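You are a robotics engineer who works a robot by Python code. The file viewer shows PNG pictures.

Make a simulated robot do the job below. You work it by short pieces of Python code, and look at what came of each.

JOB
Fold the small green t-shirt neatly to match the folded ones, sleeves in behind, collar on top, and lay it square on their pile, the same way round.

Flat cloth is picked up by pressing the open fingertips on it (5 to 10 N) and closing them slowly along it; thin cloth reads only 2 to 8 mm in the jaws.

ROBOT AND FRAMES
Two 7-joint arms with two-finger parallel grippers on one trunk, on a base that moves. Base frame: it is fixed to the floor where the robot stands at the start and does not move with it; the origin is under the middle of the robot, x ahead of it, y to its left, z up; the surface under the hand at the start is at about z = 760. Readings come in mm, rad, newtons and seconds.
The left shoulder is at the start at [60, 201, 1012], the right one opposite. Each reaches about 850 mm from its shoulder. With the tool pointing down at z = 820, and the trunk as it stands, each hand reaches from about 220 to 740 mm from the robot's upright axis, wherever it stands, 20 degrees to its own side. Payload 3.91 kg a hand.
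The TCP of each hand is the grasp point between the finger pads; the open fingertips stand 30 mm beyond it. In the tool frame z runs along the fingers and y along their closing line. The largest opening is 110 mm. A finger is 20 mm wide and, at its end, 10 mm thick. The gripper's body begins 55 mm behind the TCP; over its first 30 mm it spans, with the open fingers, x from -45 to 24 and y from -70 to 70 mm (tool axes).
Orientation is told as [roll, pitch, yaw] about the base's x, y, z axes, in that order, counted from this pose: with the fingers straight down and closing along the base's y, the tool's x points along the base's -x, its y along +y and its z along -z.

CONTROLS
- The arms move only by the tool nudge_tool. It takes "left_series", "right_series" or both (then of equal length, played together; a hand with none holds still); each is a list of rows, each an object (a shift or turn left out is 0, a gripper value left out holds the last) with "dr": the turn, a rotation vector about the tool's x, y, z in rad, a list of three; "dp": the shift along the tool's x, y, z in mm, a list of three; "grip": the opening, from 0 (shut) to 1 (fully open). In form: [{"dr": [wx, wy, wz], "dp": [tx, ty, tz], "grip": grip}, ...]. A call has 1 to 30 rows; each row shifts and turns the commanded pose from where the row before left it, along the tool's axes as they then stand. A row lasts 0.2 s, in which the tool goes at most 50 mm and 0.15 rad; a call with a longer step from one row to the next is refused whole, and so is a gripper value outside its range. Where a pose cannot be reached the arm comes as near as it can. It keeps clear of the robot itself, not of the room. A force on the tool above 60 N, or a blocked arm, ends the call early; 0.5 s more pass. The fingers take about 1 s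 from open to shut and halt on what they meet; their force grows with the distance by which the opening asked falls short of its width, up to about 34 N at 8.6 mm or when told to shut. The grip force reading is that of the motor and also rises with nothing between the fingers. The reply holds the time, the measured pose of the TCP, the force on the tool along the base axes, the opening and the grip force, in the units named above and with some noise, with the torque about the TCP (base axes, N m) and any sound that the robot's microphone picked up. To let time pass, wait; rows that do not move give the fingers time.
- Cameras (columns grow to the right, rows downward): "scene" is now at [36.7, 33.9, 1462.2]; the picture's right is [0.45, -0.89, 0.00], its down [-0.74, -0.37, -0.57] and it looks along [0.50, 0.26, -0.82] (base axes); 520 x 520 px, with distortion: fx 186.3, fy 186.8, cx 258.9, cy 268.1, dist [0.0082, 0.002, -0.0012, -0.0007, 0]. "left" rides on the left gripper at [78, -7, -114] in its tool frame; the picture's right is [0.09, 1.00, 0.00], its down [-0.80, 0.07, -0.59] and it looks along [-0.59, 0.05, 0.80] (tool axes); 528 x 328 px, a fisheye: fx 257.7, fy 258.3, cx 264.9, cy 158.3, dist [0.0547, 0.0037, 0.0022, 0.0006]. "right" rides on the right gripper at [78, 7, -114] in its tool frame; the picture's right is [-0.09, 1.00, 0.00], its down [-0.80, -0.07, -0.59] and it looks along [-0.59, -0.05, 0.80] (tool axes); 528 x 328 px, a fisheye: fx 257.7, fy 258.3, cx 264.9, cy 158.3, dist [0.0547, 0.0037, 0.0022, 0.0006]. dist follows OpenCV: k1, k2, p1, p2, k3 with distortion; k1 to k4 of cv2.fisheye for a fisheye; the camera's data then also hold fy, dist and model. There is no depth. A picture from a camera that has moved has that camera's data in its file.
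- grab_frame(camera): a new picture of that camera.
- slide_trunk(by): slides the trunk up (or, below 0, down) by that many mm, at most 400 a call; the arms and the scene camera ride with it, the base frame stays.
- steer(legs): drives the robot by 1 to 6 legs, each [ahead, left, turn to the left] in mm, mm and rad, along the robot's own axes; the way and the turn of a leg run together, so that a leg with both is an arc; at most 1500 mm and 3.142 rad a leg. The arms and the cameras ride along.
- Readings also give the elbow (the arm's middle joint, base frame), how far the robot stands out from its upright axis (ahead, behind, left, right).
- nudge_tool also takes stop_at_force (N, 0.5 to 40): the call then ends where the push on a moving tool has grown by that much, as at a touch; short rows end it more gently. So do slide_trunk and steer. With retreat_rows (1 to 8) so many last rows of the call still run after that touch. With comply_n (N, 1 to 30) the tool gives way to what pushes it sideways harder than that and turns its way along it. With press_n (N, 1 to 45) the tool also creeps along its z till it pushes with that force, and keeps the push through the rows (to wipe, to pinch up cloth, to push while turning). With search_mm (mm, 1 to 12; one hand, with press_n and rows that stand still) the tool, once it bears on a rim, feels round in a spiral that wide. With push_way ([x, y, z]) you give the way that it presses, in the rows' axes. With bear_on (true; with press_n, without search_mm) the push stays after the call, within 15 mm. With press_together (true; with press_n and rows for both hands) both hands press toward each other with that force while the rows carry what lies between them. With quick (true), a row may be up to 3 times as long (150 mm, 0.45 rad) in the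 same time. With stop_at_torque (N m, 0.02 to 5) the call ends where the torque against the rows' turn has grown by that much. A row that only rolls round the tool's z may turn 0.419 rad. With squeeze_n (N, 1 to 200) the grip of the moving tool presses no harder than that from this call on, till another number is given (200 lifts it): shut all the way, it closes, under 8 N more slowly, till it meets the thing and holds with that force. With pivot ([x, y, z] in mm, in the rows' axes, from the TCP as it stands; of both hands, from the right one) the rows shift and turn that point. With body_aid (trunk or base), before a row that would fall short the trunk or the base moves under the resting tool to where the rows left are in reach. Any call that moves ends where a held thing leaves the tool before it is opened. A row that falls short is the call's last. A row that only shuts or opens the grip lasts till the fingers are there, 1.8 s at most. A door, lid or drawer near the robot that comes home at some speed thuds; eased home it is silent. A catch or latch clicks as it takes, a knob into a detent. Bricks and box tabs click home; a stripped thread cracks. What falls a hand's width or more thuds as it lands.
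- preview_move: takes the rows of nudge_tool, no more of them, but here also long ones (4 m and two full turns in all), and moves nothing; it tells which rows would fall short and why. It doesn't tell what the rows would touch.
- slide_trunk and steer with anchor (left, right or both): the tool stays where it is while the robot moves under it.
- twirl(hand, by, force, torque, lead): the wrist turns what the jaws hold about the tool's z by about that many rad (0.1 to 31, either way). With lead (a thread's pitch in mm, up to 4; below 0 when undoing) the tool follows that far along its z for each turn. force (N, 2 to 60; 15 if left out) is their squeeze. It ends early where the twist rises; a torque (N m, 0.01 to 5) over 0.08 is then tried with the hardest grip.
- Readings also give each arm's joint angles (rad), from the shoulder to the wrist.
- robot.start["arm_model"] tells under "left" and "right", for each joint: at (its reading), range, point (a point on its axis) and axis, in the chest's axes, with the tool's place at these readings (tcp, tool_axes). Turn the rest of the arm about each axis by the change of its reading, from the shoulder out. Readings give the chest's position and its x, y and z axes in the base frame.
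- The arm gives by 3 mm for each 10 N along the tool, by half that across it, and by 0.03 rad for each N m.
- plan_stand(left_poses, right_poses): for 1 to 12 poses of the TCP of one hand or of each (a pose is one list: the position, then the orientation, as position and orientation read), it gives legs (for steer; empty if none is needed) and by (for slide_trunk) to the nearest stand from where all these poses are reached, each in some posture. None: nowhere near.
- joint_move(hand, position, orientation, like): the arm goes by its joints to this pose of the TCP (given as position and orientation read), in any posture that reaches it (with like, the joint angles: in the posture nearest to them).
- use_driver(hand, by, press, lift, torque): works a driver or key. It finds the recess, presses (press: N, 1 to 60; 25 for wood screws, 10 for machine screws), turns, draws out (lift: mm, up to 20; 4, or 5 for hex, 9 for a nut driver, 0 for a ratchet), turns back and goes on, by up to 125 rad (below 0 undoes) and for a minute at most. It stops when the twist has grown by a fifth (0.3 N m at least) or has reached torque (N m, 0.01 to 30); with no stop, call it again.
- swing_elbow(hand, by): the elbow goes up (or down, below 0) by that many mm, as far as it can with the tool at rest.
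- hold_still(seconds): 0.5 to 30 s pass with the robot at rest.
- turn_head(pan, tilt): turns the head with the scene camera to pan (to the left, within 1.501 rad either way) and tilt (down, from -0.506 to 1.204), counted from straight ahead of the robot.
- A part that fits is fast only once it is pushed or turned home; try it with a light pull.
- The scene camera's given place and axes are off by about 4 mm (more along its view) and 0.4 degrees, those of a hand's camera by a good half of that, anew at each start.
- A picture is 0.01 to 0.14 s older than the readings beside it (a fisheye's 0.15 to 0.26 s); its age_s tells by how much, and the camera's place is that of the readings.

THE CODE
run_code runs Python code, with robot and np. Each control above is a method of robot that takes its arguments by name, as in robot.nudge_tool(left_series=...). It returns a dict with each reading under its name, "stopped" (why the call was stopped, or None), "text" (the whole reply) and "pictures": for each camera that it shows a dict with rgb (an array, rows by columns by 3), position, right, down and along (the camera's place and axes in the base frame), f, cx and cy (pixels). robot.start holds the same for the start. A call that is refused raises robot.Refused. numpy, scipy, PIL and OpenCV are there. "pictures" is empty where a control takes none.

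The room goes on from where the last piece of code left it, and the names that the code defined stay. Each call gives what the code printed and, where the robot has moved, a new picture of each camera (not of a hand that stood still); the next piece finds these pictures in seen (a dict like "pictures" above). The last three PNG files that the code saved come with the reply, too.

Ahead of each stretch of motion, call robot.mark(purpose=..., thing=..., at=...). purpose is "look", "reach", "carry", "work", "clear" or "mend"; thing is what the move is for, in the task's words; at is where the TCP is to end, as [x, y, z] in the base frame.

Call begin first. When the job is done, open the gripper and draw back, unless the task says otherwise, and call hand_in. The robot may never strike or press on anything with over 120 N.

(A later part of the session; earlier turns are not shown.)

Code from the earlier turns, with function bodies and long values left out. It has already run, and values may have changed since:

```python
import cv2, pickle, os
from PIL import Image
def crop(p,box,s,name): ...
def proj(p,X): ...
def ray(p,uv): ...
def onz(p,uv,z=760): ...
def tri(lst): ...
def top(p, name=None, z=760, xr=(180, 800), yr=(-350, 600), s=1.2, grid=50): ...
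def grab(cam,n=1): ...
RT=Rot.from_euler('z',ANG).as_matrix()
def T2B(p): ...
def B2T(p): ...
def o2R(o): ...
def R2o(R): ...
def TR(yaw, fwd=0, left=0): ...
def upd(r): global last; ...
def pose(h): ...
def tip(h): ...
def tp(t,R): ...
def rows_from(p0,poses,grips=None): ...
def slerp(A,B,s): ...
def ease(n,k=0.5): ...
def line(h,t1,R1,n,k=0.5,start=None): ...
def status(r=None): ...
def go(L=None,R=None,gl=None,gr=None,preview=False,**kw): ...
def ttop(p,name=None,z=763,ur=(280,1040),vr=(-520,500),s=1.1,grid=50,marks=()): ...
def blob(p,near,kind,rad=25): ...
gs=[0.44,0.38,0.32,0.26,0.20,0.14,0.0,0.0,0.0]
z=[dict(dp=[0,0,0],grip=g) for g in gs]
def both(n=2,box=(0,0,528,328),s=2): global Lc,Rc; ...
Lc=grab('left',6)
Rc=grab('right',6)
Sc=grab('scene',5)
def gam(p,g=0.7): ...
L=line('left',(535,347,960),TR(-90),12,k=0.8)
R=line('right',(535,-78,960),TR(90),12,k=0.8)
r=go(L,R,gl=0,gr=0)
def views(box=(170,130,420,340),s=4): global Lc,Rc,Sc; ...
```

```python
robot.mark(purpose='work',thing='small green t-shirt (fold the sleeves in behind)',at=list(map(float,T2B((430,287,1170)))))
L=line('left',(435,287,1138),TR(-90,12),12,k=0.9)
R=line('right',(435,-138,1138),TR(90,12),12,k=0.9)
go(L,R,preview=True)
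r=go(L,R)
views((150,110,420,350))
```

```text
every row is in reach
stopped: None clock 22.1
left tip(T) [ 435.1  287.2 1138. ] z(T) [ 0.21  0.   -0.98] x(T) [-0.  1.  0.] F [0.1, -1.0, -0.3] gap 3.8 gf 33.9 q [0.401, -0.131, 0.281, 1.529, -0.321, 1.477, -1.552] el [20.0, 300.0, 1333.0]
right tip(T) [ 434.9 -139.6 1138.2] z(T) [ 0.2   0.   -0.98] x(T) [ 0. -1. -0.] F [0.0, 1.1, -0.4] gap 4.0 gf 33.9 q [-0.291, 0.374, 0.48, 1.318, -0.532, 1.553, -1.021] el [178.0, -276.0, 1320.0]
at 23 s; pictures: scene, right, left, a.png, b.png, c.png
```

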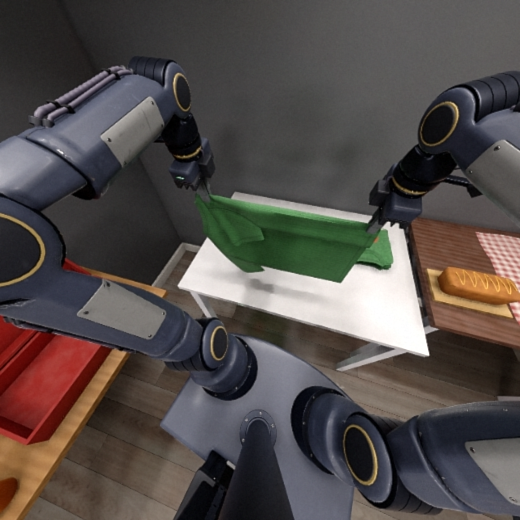

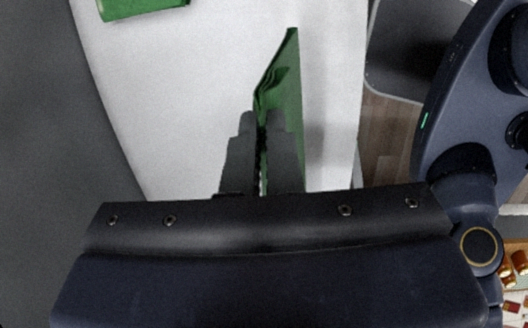

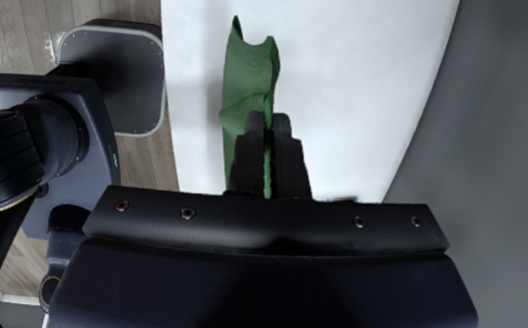

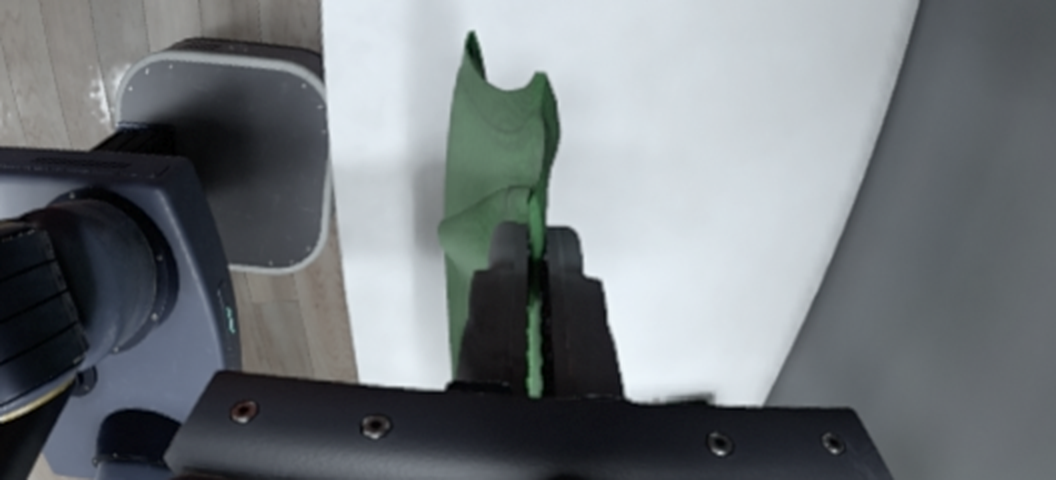

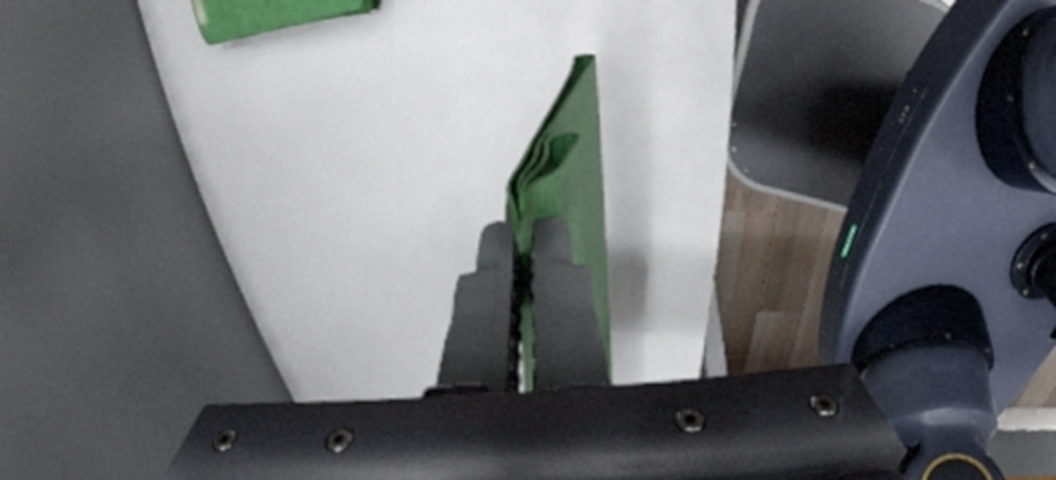

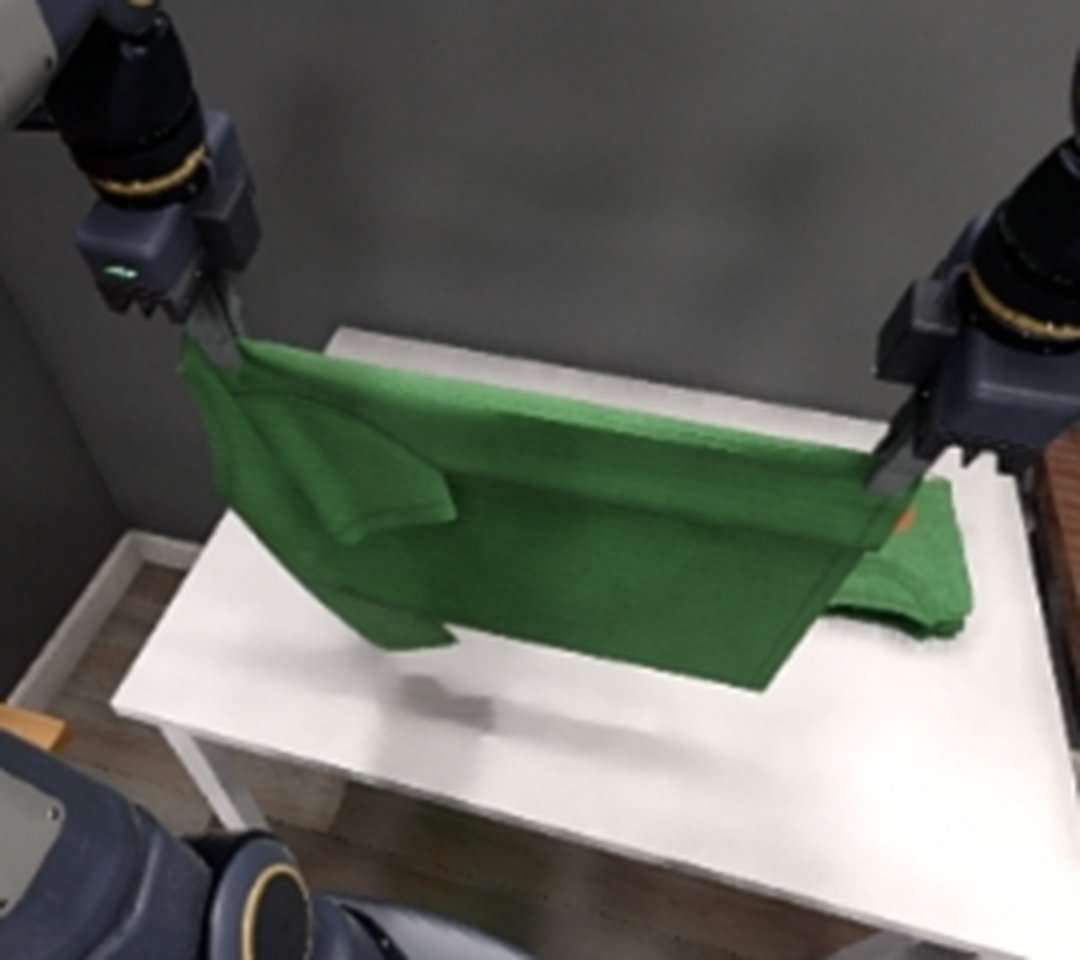

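```python
def vplane(p,u,name=None,vr=(-220,400),zr=(740,1200),s=1.7,grid=50):
    zs=zr[1]-np.arange(int((zr[1]-zr[0])*s))/s; vs=vr[1]-np.arange(int((vr[1]-vr[0])*s))/s
    Z,V=np.meshgrid(zs,vs,indexing='ij')
    X=np.stack([np.full_like(Z,u),V,Z],-1)@RT.T
    uv=proj(p,X).astype(np.float32)
    im=np.ascontiguousarray(cv2.remap(p['rgb'],uv[...,0],uv[...,1],cv2.INTER_CUBIC)); ov=im.copy()
    for x in range(int(np.ceil(zr[0]/grid))*grid,zr[1],grid):
        r=int(round((zr[1]-x)*s)); cv2.line(ov,(0,r),(im.shape[1],r),(0,80,255),1)
        for I in(im,ov): cv2.putText(I,str(x),(2,r-2),0,0.45,(255,120,0),1)
    for y in range(int(np.ceil(vr[0]/grid))*grid,vr[1],grid):
        c=int(round((vr[1]-y)*s)); cv2.line(ov,(c,0),(c,im.shape[0]),(0,80,255),1)
        for I in(im,ov): cv2.putText(I,str(y),(c+2,12),0,0.45,(255,120,0),1)
    im=cv2.addWeighted(im,0.7,ov,0.3,0); Image.fromarray(im).save(name)
vplane(Sc,442,'a.png')
Stop,Ltop,Rtop=Sc,Lc,Rc
top(Lc,'b.png',z=200,xr=(-400,400),yr=(-400,400),s=1)
top(Rc,'c.png',z=200,xr=(-400,400),yr=(-400,400),s=1)
print(B2T(tri([(Sc,(150+762/4-.5,110+690/4-.5)),(Rc,(586/2,57/2))])[0]))
```

```text
[ 443.89865526 -157.93437132  886.68994111]
at 23 s; pictures: a.png, b.png, c.png
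```

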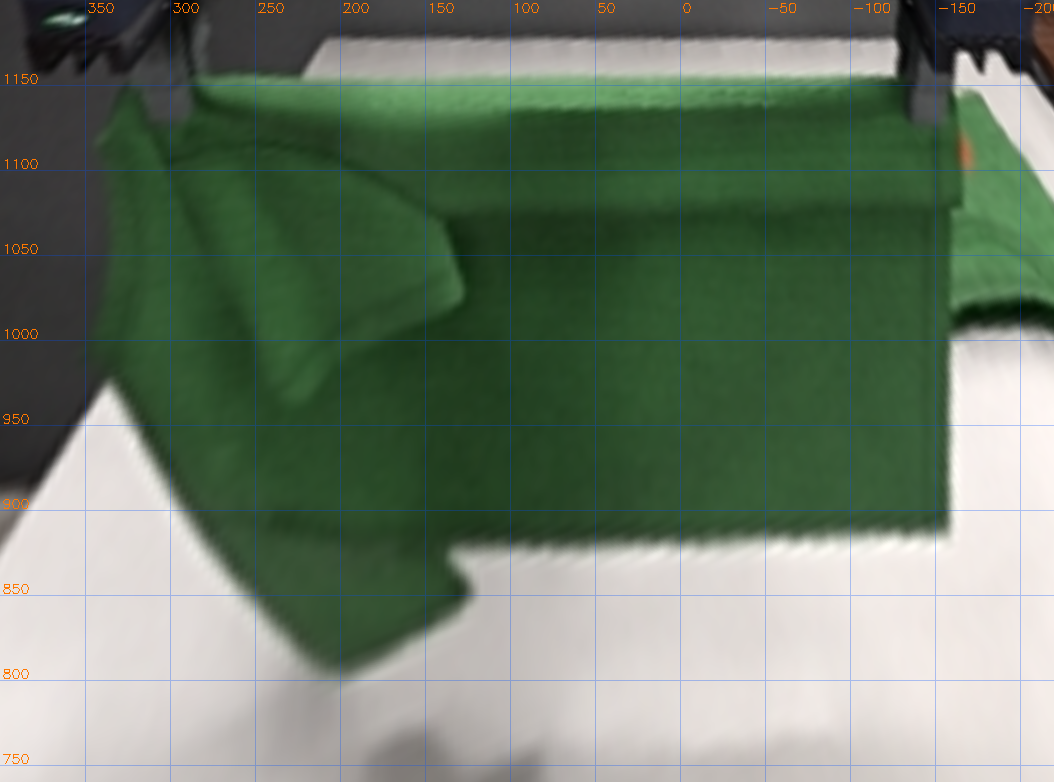

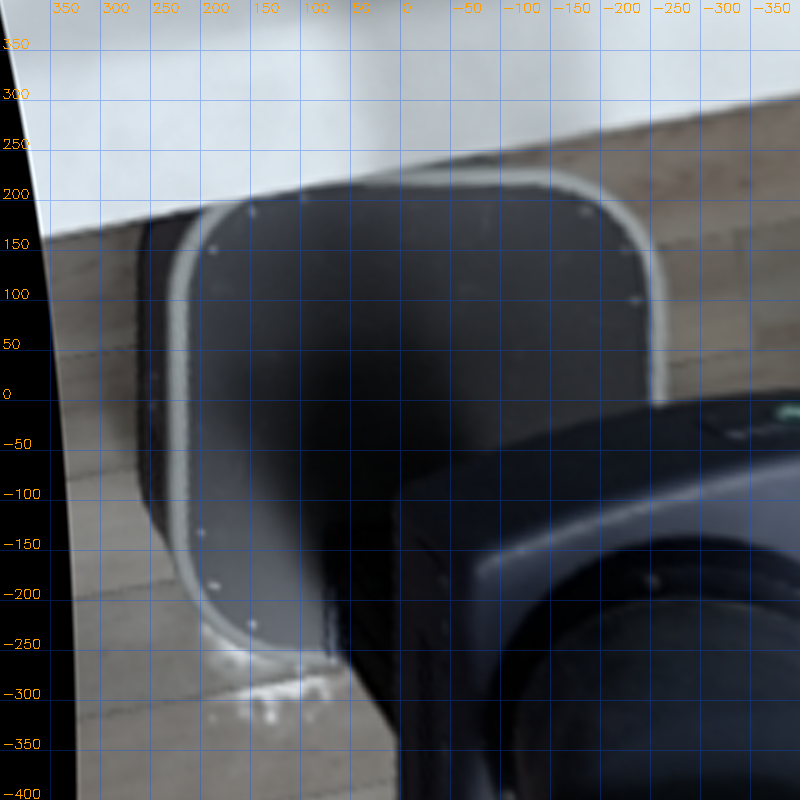

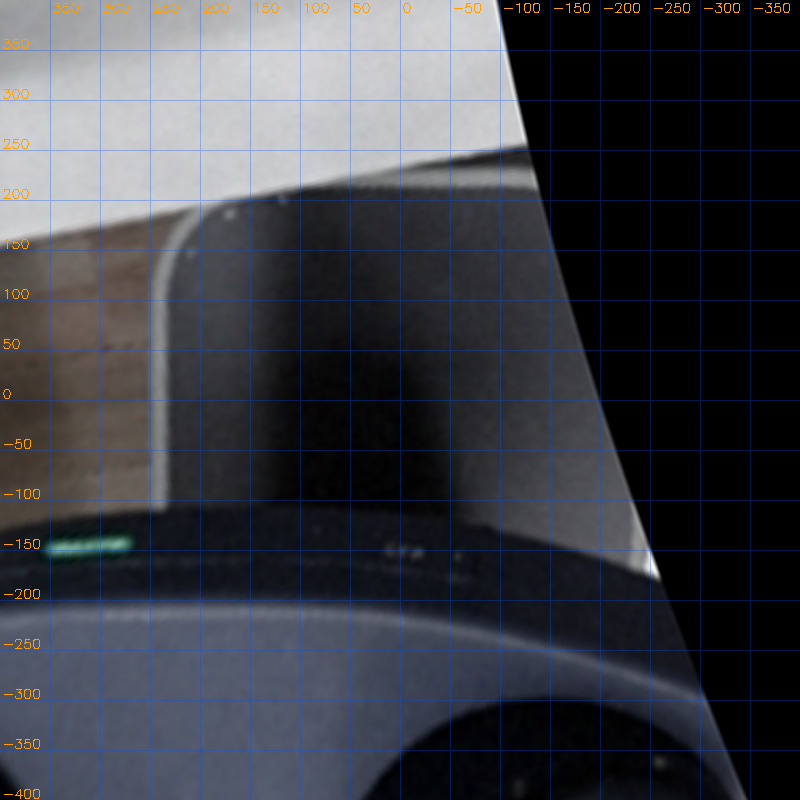

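```python
from scipy.interpolate import PchipInterpolator
def curve(wps,n,k=0.7):
    # wps rows: u,z,tilt,... ; eased by arc length of the first two columns
    W=np.array(wps,float); s=np.r_[0,np.cumsum(np.hypot(*np.diff(W[:,:2],axis=0).T))]; s/=s[-1]
    return PchipInterpolator(s,W)(ease(n,k))
vL,vR=287,-138.5
C=curve([(435,1138,12),(447,1118,13),(490,1090,16),(565,1022,21),(638,957,26)],14)
L=[tp((u,vL,z),TR(-90,t)) for u,z,t in C]; R=[tp((u,vR,z),TR(90,t)) for u,z,t in C]
robot.mark(purpose='work',thing='small green t-shirt (fold the sleeves in behind)',at=[float(x) for x in L[-1][0]])
pv=go(L,R,preview=True)
if 'every row' in pv['text']:
    r=go(L,R)
    views()
```

```text
every row is in reach
stopped: None clock 26.0
left tip(T) [638.1 286.8 957.3] z(T) [ 0.44 -0.   -0.9 ] x(T) [ 0.  1. -0.] F [-0.1, -0.6, 0.0] gap 3.6 gf 33.8 q [0.438, 0.405, 0.232, 1.506, -0.539, 0.744, -1.41] el [180.0, 361.0, 1284.0]
right tip(T) [ 638.6 -138.6  957.3] z(T) [ 0.44 -0.   -0.9 ] x(T) [ 0. -1.  0.] F [-0.5, 0.9, -0.1] gap 4.0 gf 33.8 q [-0.215, 0.857, 0.351, 1.183, -0.843, 0.958, -0.988] el [310.0, -226.0, 1238.0]
at 27 s; pictures: scene, right, left, a.png, b.png, c.png
```

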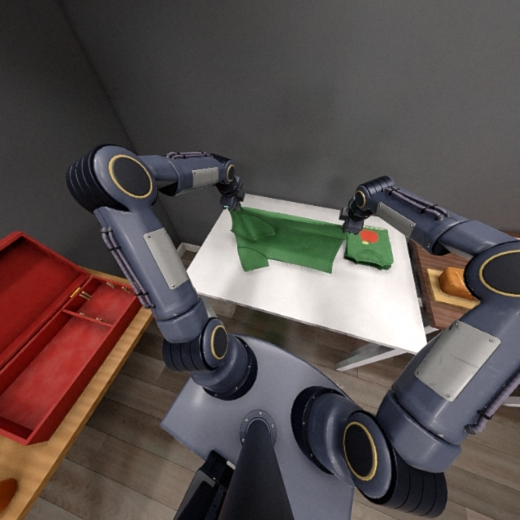

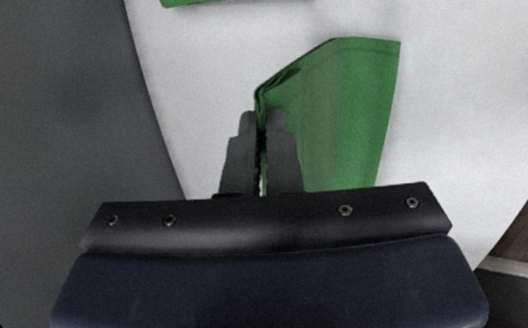

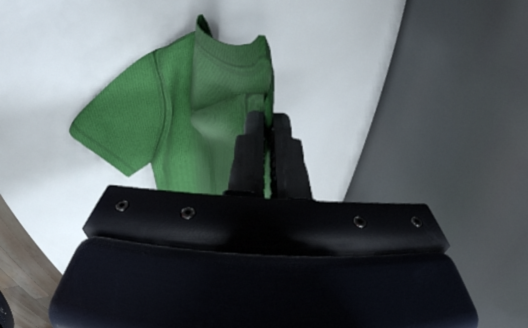

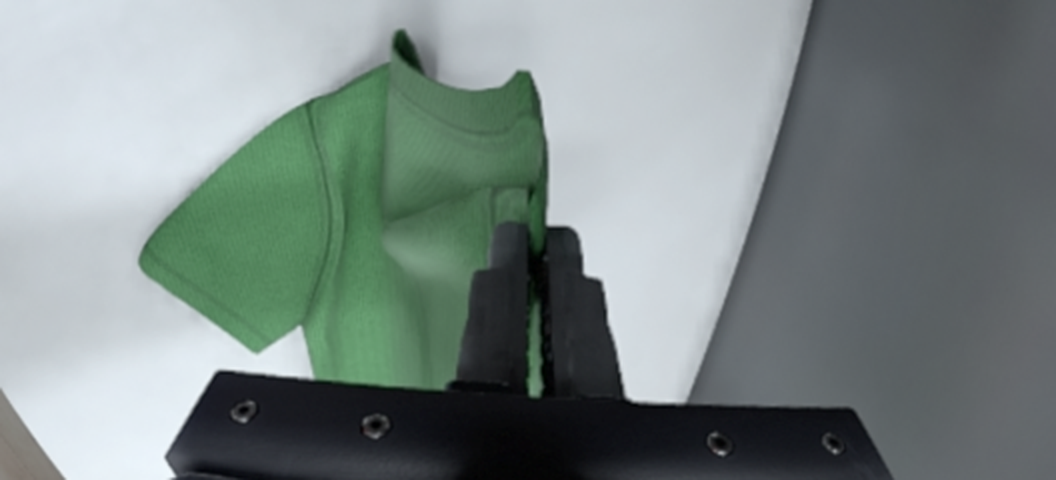

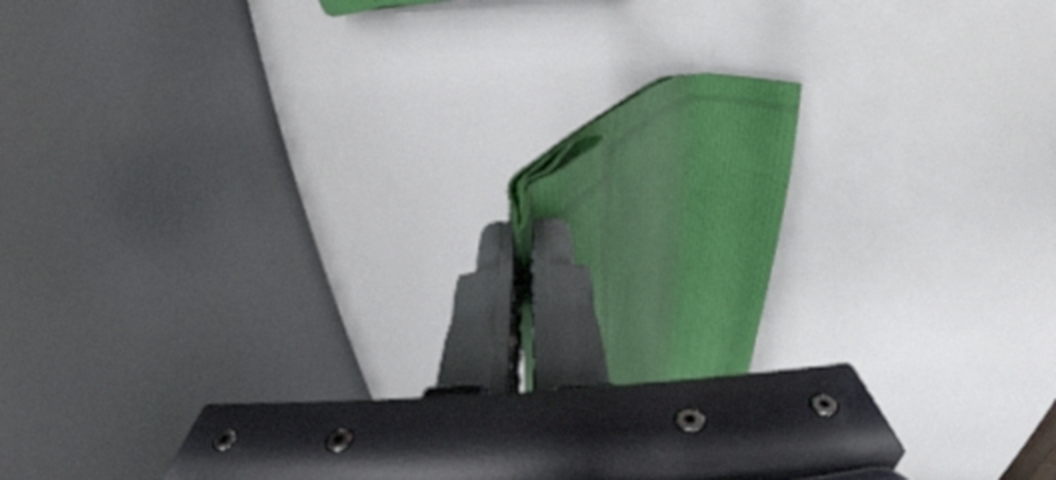

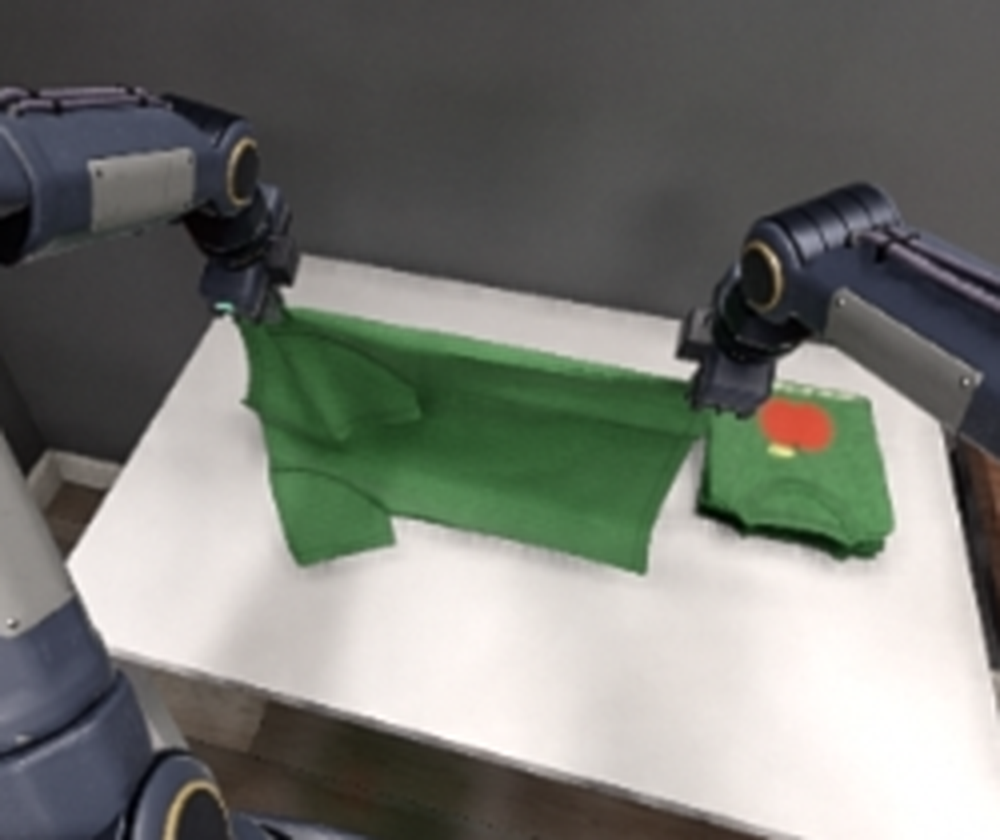

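```python
ttop(Lc,'a.png',z=762,ur=(400,700),vr=(20,400),s=2.6,grid=20)
ttop(Rc,'b.png',z=762,ur=(400,700),vr=(-220,160),s=2.6,grid=20)
ttop(Sc,'c.png',z=767,ur=(400,760),vr=(-220,400),s=1.7)
print('near sleeve tip',tri([(Sc,(170+340/4-.5,130+440/4-.5)),(Lc,(386/2,240/2))]))
print(B2T(tri([(Sc,(170+340/4-.5,130+440/4-.5)),(Lc,(386/2,240/2))])[0]))
print('far collar tip',B2T(tri([(Sc,(170+244/4-.5,130+403/4-.5)),(Lc,(400/2,30/2))])[0]))
```

```text
near sleeve tip (array([570.02042674, 327.42738877, 812.5982061 ]), [array([-0.1,  0.1]), array([0.4, 0.3])])
[620.52393757 216.98392732 812.5982061 ]
far collar tip [627.22647528 338.05422526 832.64214891]
at 27 s; pictures: a.png, b.png, c.png
```

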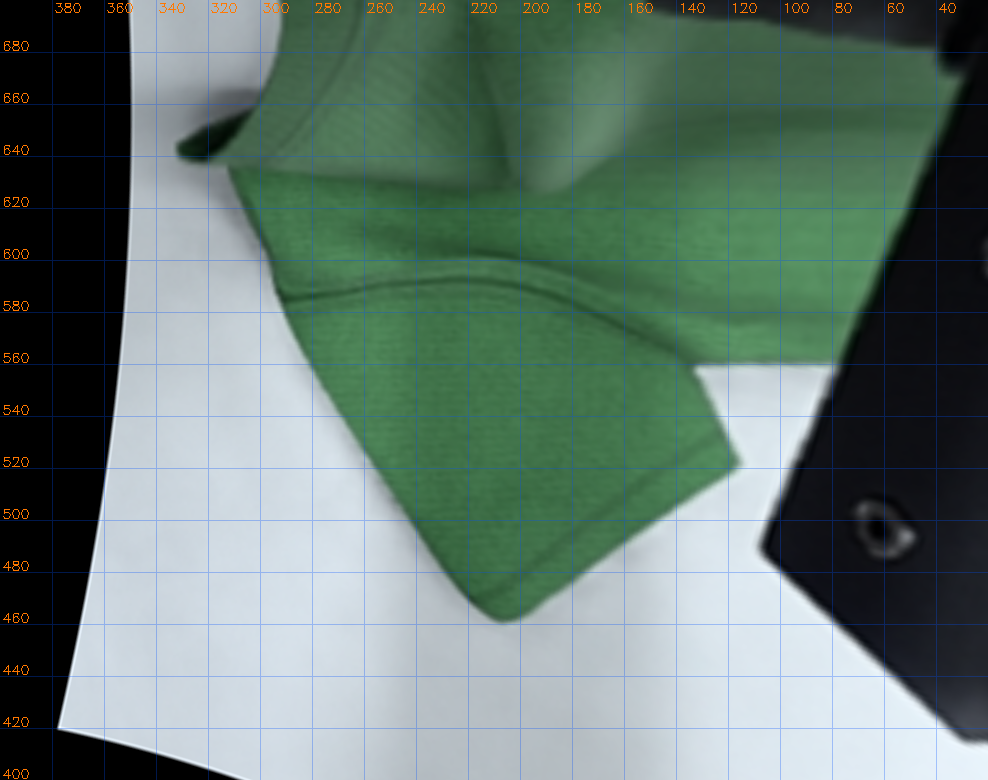

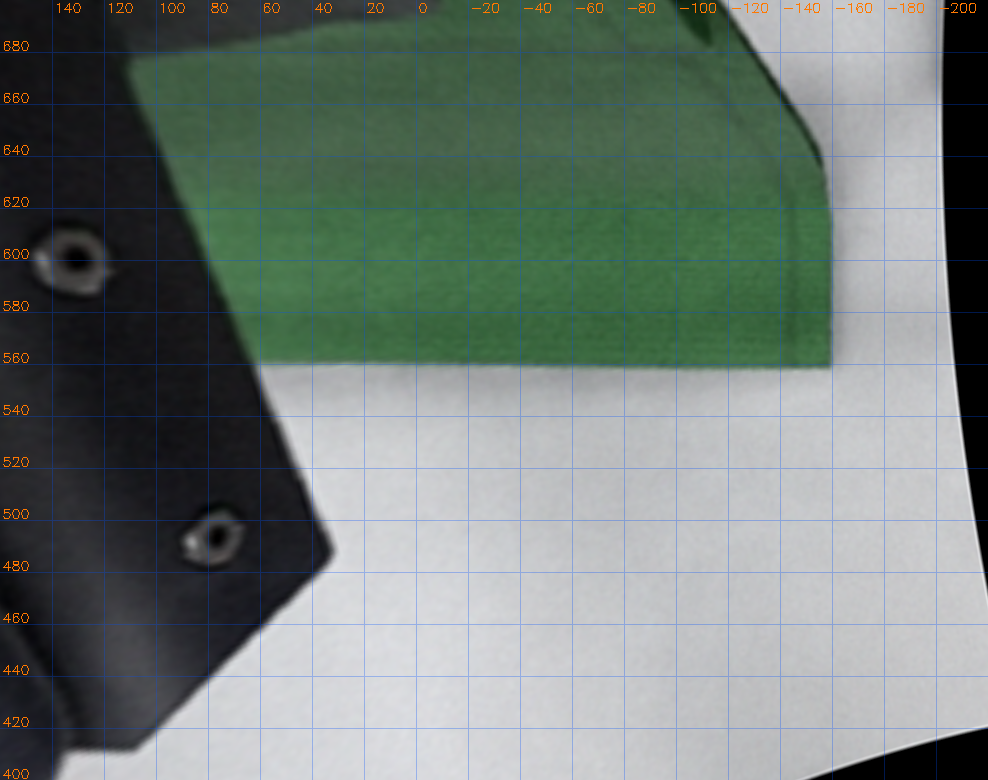

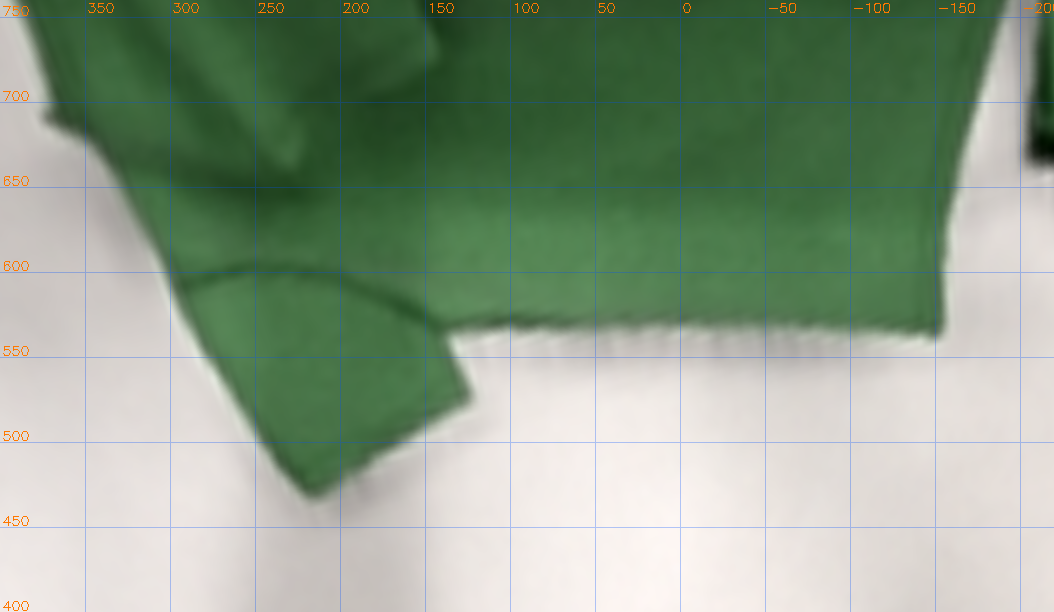

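```python
C=curve([(638,957,26),(628,928,27),(606,910,29),(560,884,32),(505,840,36)],12,k=0.6)
L=[tp((u,vL,z),TR(-90,t)) for u,z,t in C]; R=[tp((u,vR,z),TR(90,t)) for u,z,t in C]
robot.mark(purpose='work',thing='small green t-shirt (fold the sleeves in behind)',at=[float(x) for x in tp((460,vL,775),TR(-90,40))[0]])
pv=go(L,R,preview=True)
if 'every row' in pv['text']:
    r=go(L,R)
    views()
```

```text
every row is in reach
stopped: None clock 29.8
left tip(T) [505.6 286.4 840.3] z(T) [ 0.59  0.   -0.81] x(T) [-0.  1. -0.] F [-0.2, -0.1, 0.5] gap 3.6 gf 34.4 q [-0.182, 0.391, -0.777, 2.229, -0.862, -0.236, -1.023] el [187.0, 287.0, 1313.0]
right tip(T) [ 505.3 -137.5  839. ] z(T) [ 0.59  0.   -0.81] x(T) [ 0. -1. -0.] F [0.1, 0.5, -0.2] gap 4.0 gf 34.1 q [-0.436, 0.712, -0.065, 2.002, -1.824, 0.361, 0.278] el [260.0, -202.0, 1284.0]
at 30 s; pictures: scene, right, left, a.png, b.png, c.png
```

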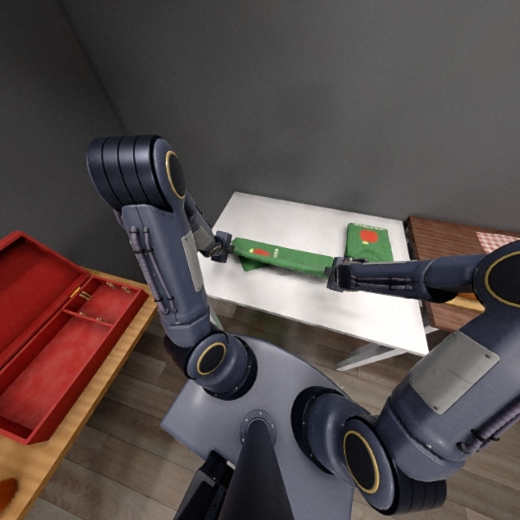

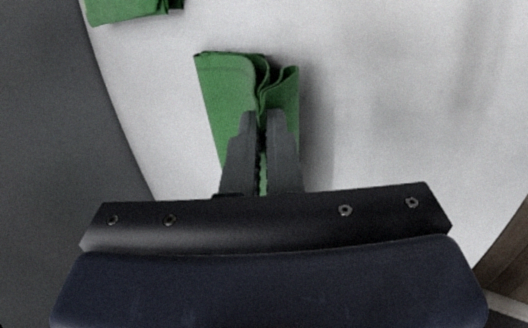

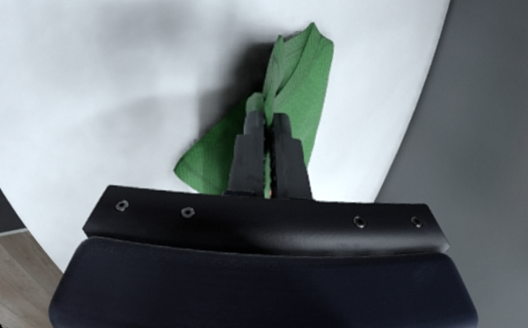

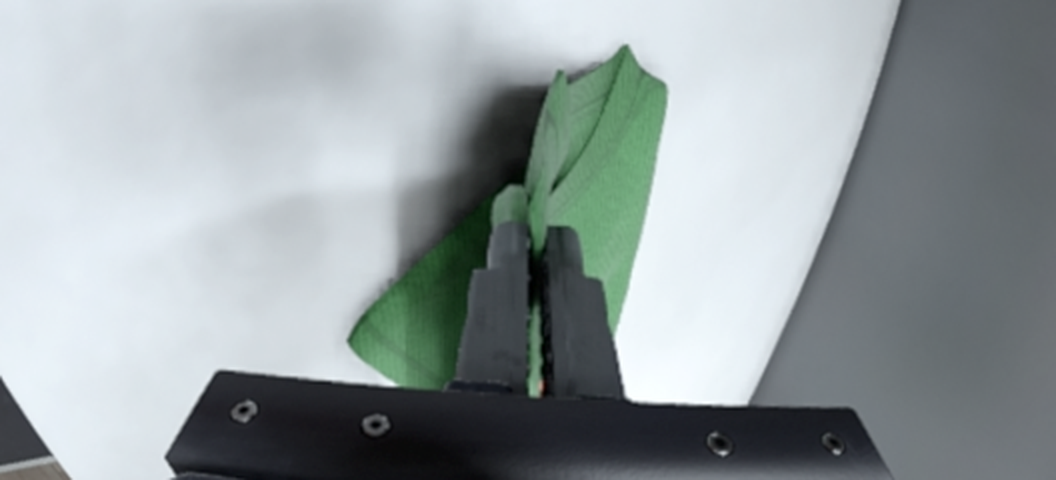

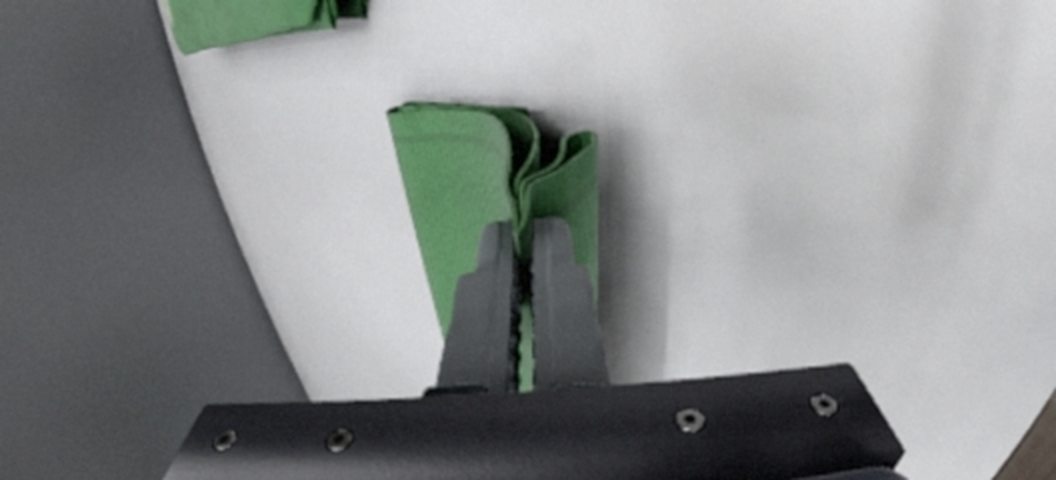

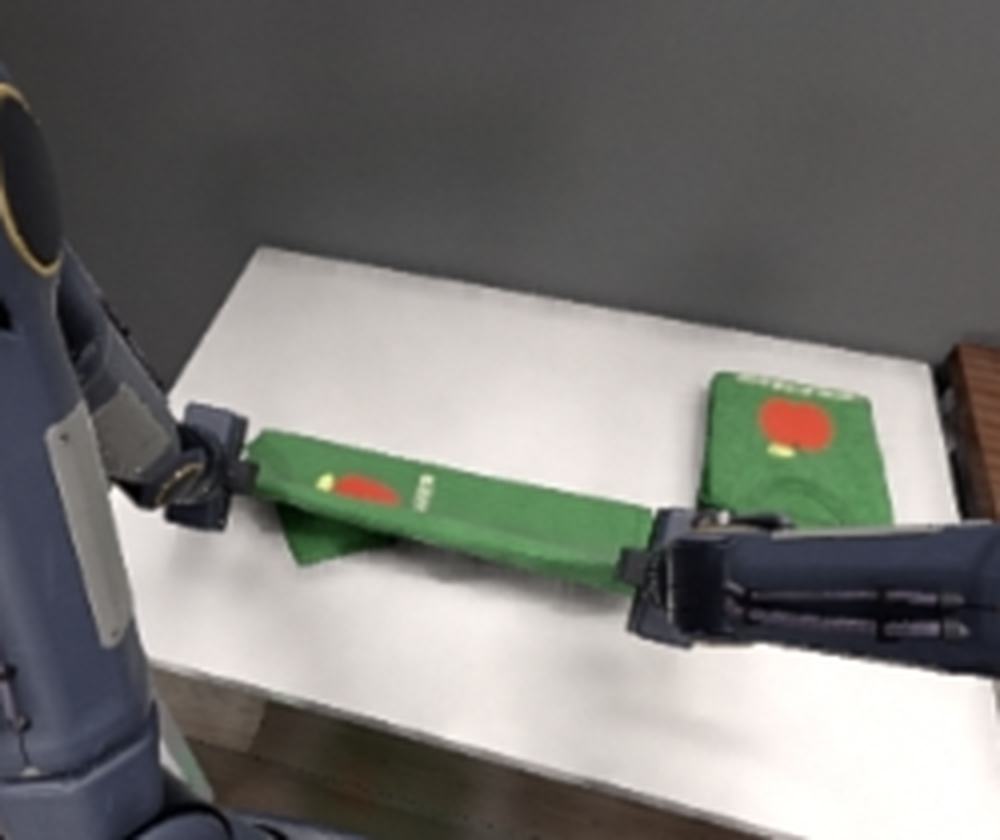

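```python
def uplane(p,v,name,ur=(400,700),zr=(745,900),s=3.5,grid=20):
    zs=zr[1]-np.arange(int((zr[1]-zr[0])*s))/s; us=ur[0]+np.arange(int((ur[1]-ur[0])*s))/s
    Z,U=np.meshgrid(zs,us,indexing='ij')
    X=np.stack([U,np.full_like(Z,v),Z],-1)@RT.T
    uv=proj(p,X).astype(np.float32)
    im=np.ascontiguousarray(cv2.remap(gam(p,0.75)['rgb'],uv[...,0],uv[...,1],cv2.INTER_CUBIC)); ov=im.copy()
    for x in range(int(np.ceil(zr[0]/grid))*grid,zr[1],grid):
        r=int(round((zr[1]-x)*s)); cv2.line(ov,(0,r),(im.shape[1],r),(0,80,255),1)
        for I in(im,ov): cv2.putText(I,str(x),(2,r-2),0,0.45,(255,120,0),1)
    for y in range(int(np.ceil(ur[0]/grid))*grid,ur[1],grid):
        c=int(round((y-ur[0])*s)); cv2.line(ov,(c,0),(c,im.shape[0]),(0,80,255),1)
        for I in(im,ov): cv2.putText(I,str(y),(c+2,12),0,0.45,(255,120,0),1)
    im=cv2.addWeighted(im,0.7,ov,0.3,0); Image.fromarray(im).save(name)
uplane(Rc,-159,'a.png')
ttop(Lc,'b.png',z=766,ur=(400,700),vr=(20,400),s=2.6,grid=20)
ttop(Rc,'c.png',z=766,ur=(400,700),vr=(-220,160),s=2.6,grid=20)
```

```text
at 30 s; pictures: a.png, b.png, c.png
```

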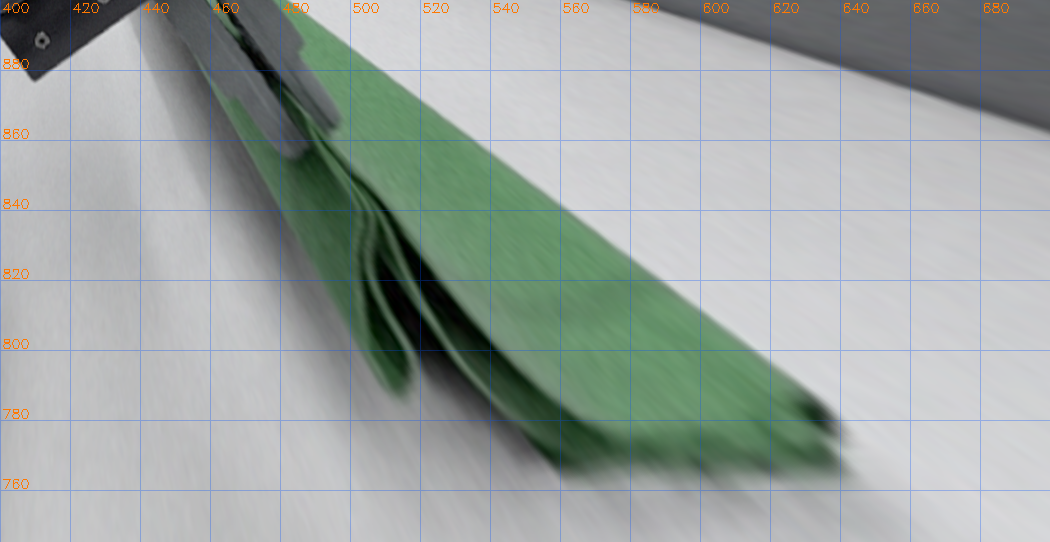

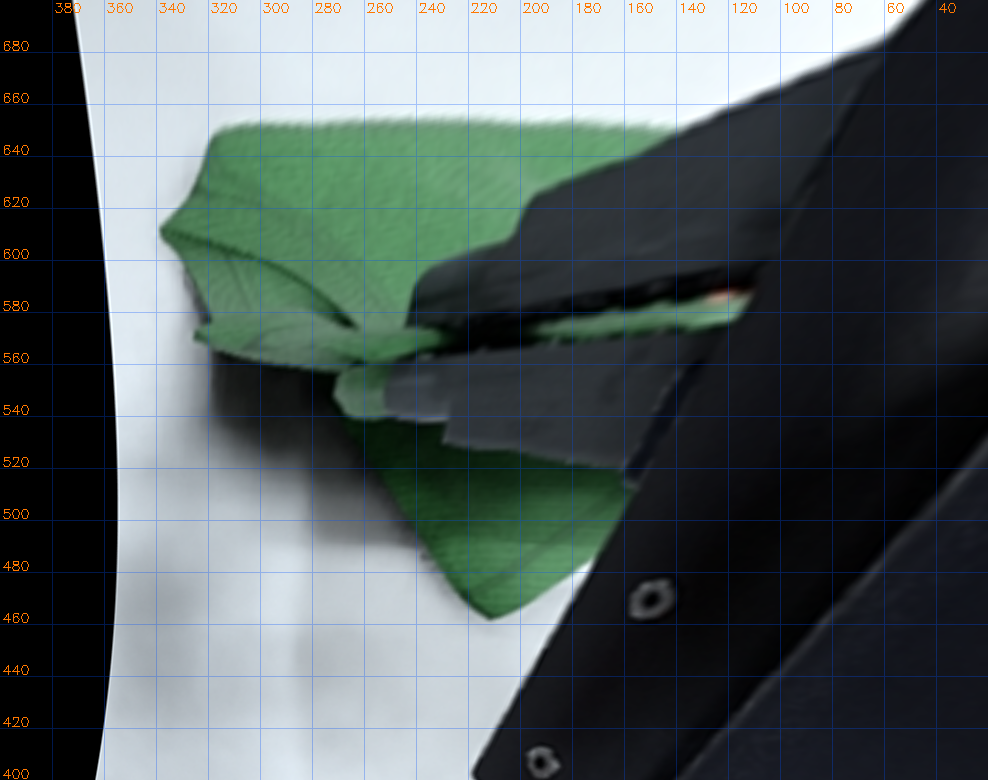

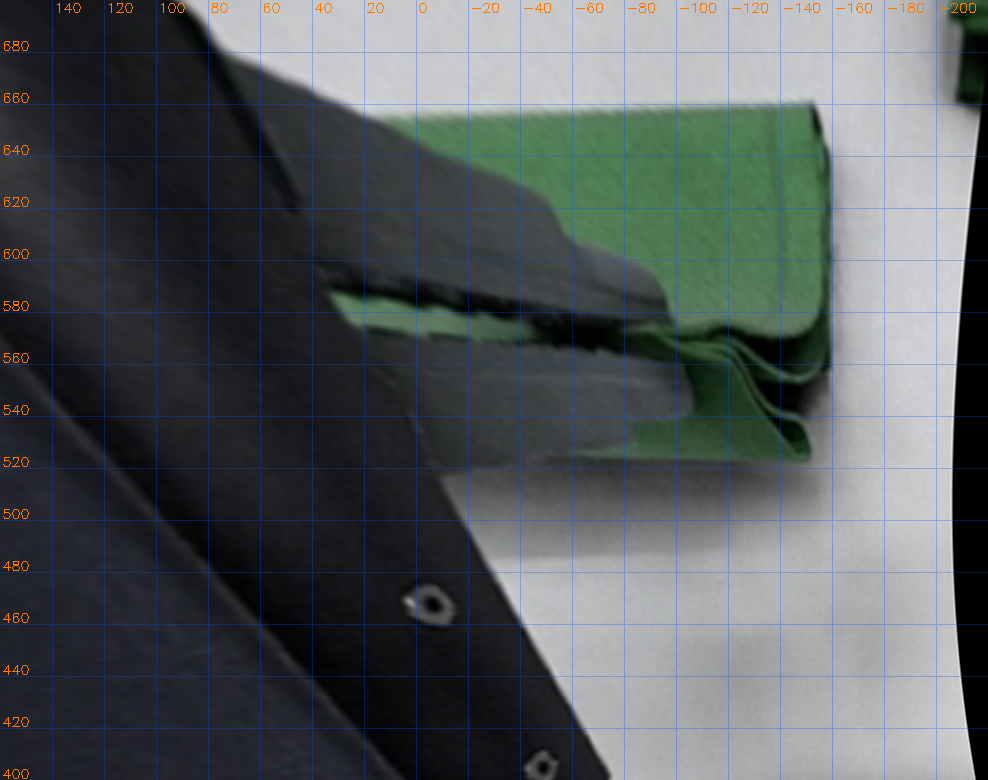

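```python
C=curve([(505,840,36),(500,820,37),(482,799,38),(460,778,40)],8,k=0.7)
L=[tp((u,vL,z),TR(-90,t)) for u,z,t in C]; R=[tp((u,vR,z),TR(90,t)) for u,z,t in C]
pv=go(L,R,preview=True)
if 'every row' in pv['text']:
    r=go(L,R,stop_at_force=None) if False else go(L,R)
    views()
    uplane(Rc,-159,'a.png')
    ttop(Lc,'b.png',z=772,ur=(400,700),vr=(20,400),s=2.6,grid=20)
```

```text
every row is in reach
stopped: None clock 32.2
left tip(T) [459.9 286.8 778. ] z(T) [ 0.64 -0.   -0.77] x(T) [ 0.  1. -0.] F [-0.4, -0.4, 0.1] gap 3.6 gf 34.5 q [-0.103, 0.707, -0.894, 2.391, -0.637, -0.782, -1.223] el [278.0, 268.0, 1262.0]
right tip(T) [ 459.9 -137.9  778.5] z(T) [ 0.64  0.   -0.77] x(T) [ 0. -1. -0.] F [0.1, 0.7, 0.0] gap 4.0 gf 34.2 q [-0.237, 0.869, 0.12, 2.19, -2.449, 0.693, 0.836] el [310.9, -219.0, 1238.0]
at 32 s; pictures: scene, right, left, c.png, a.png, b.png
```

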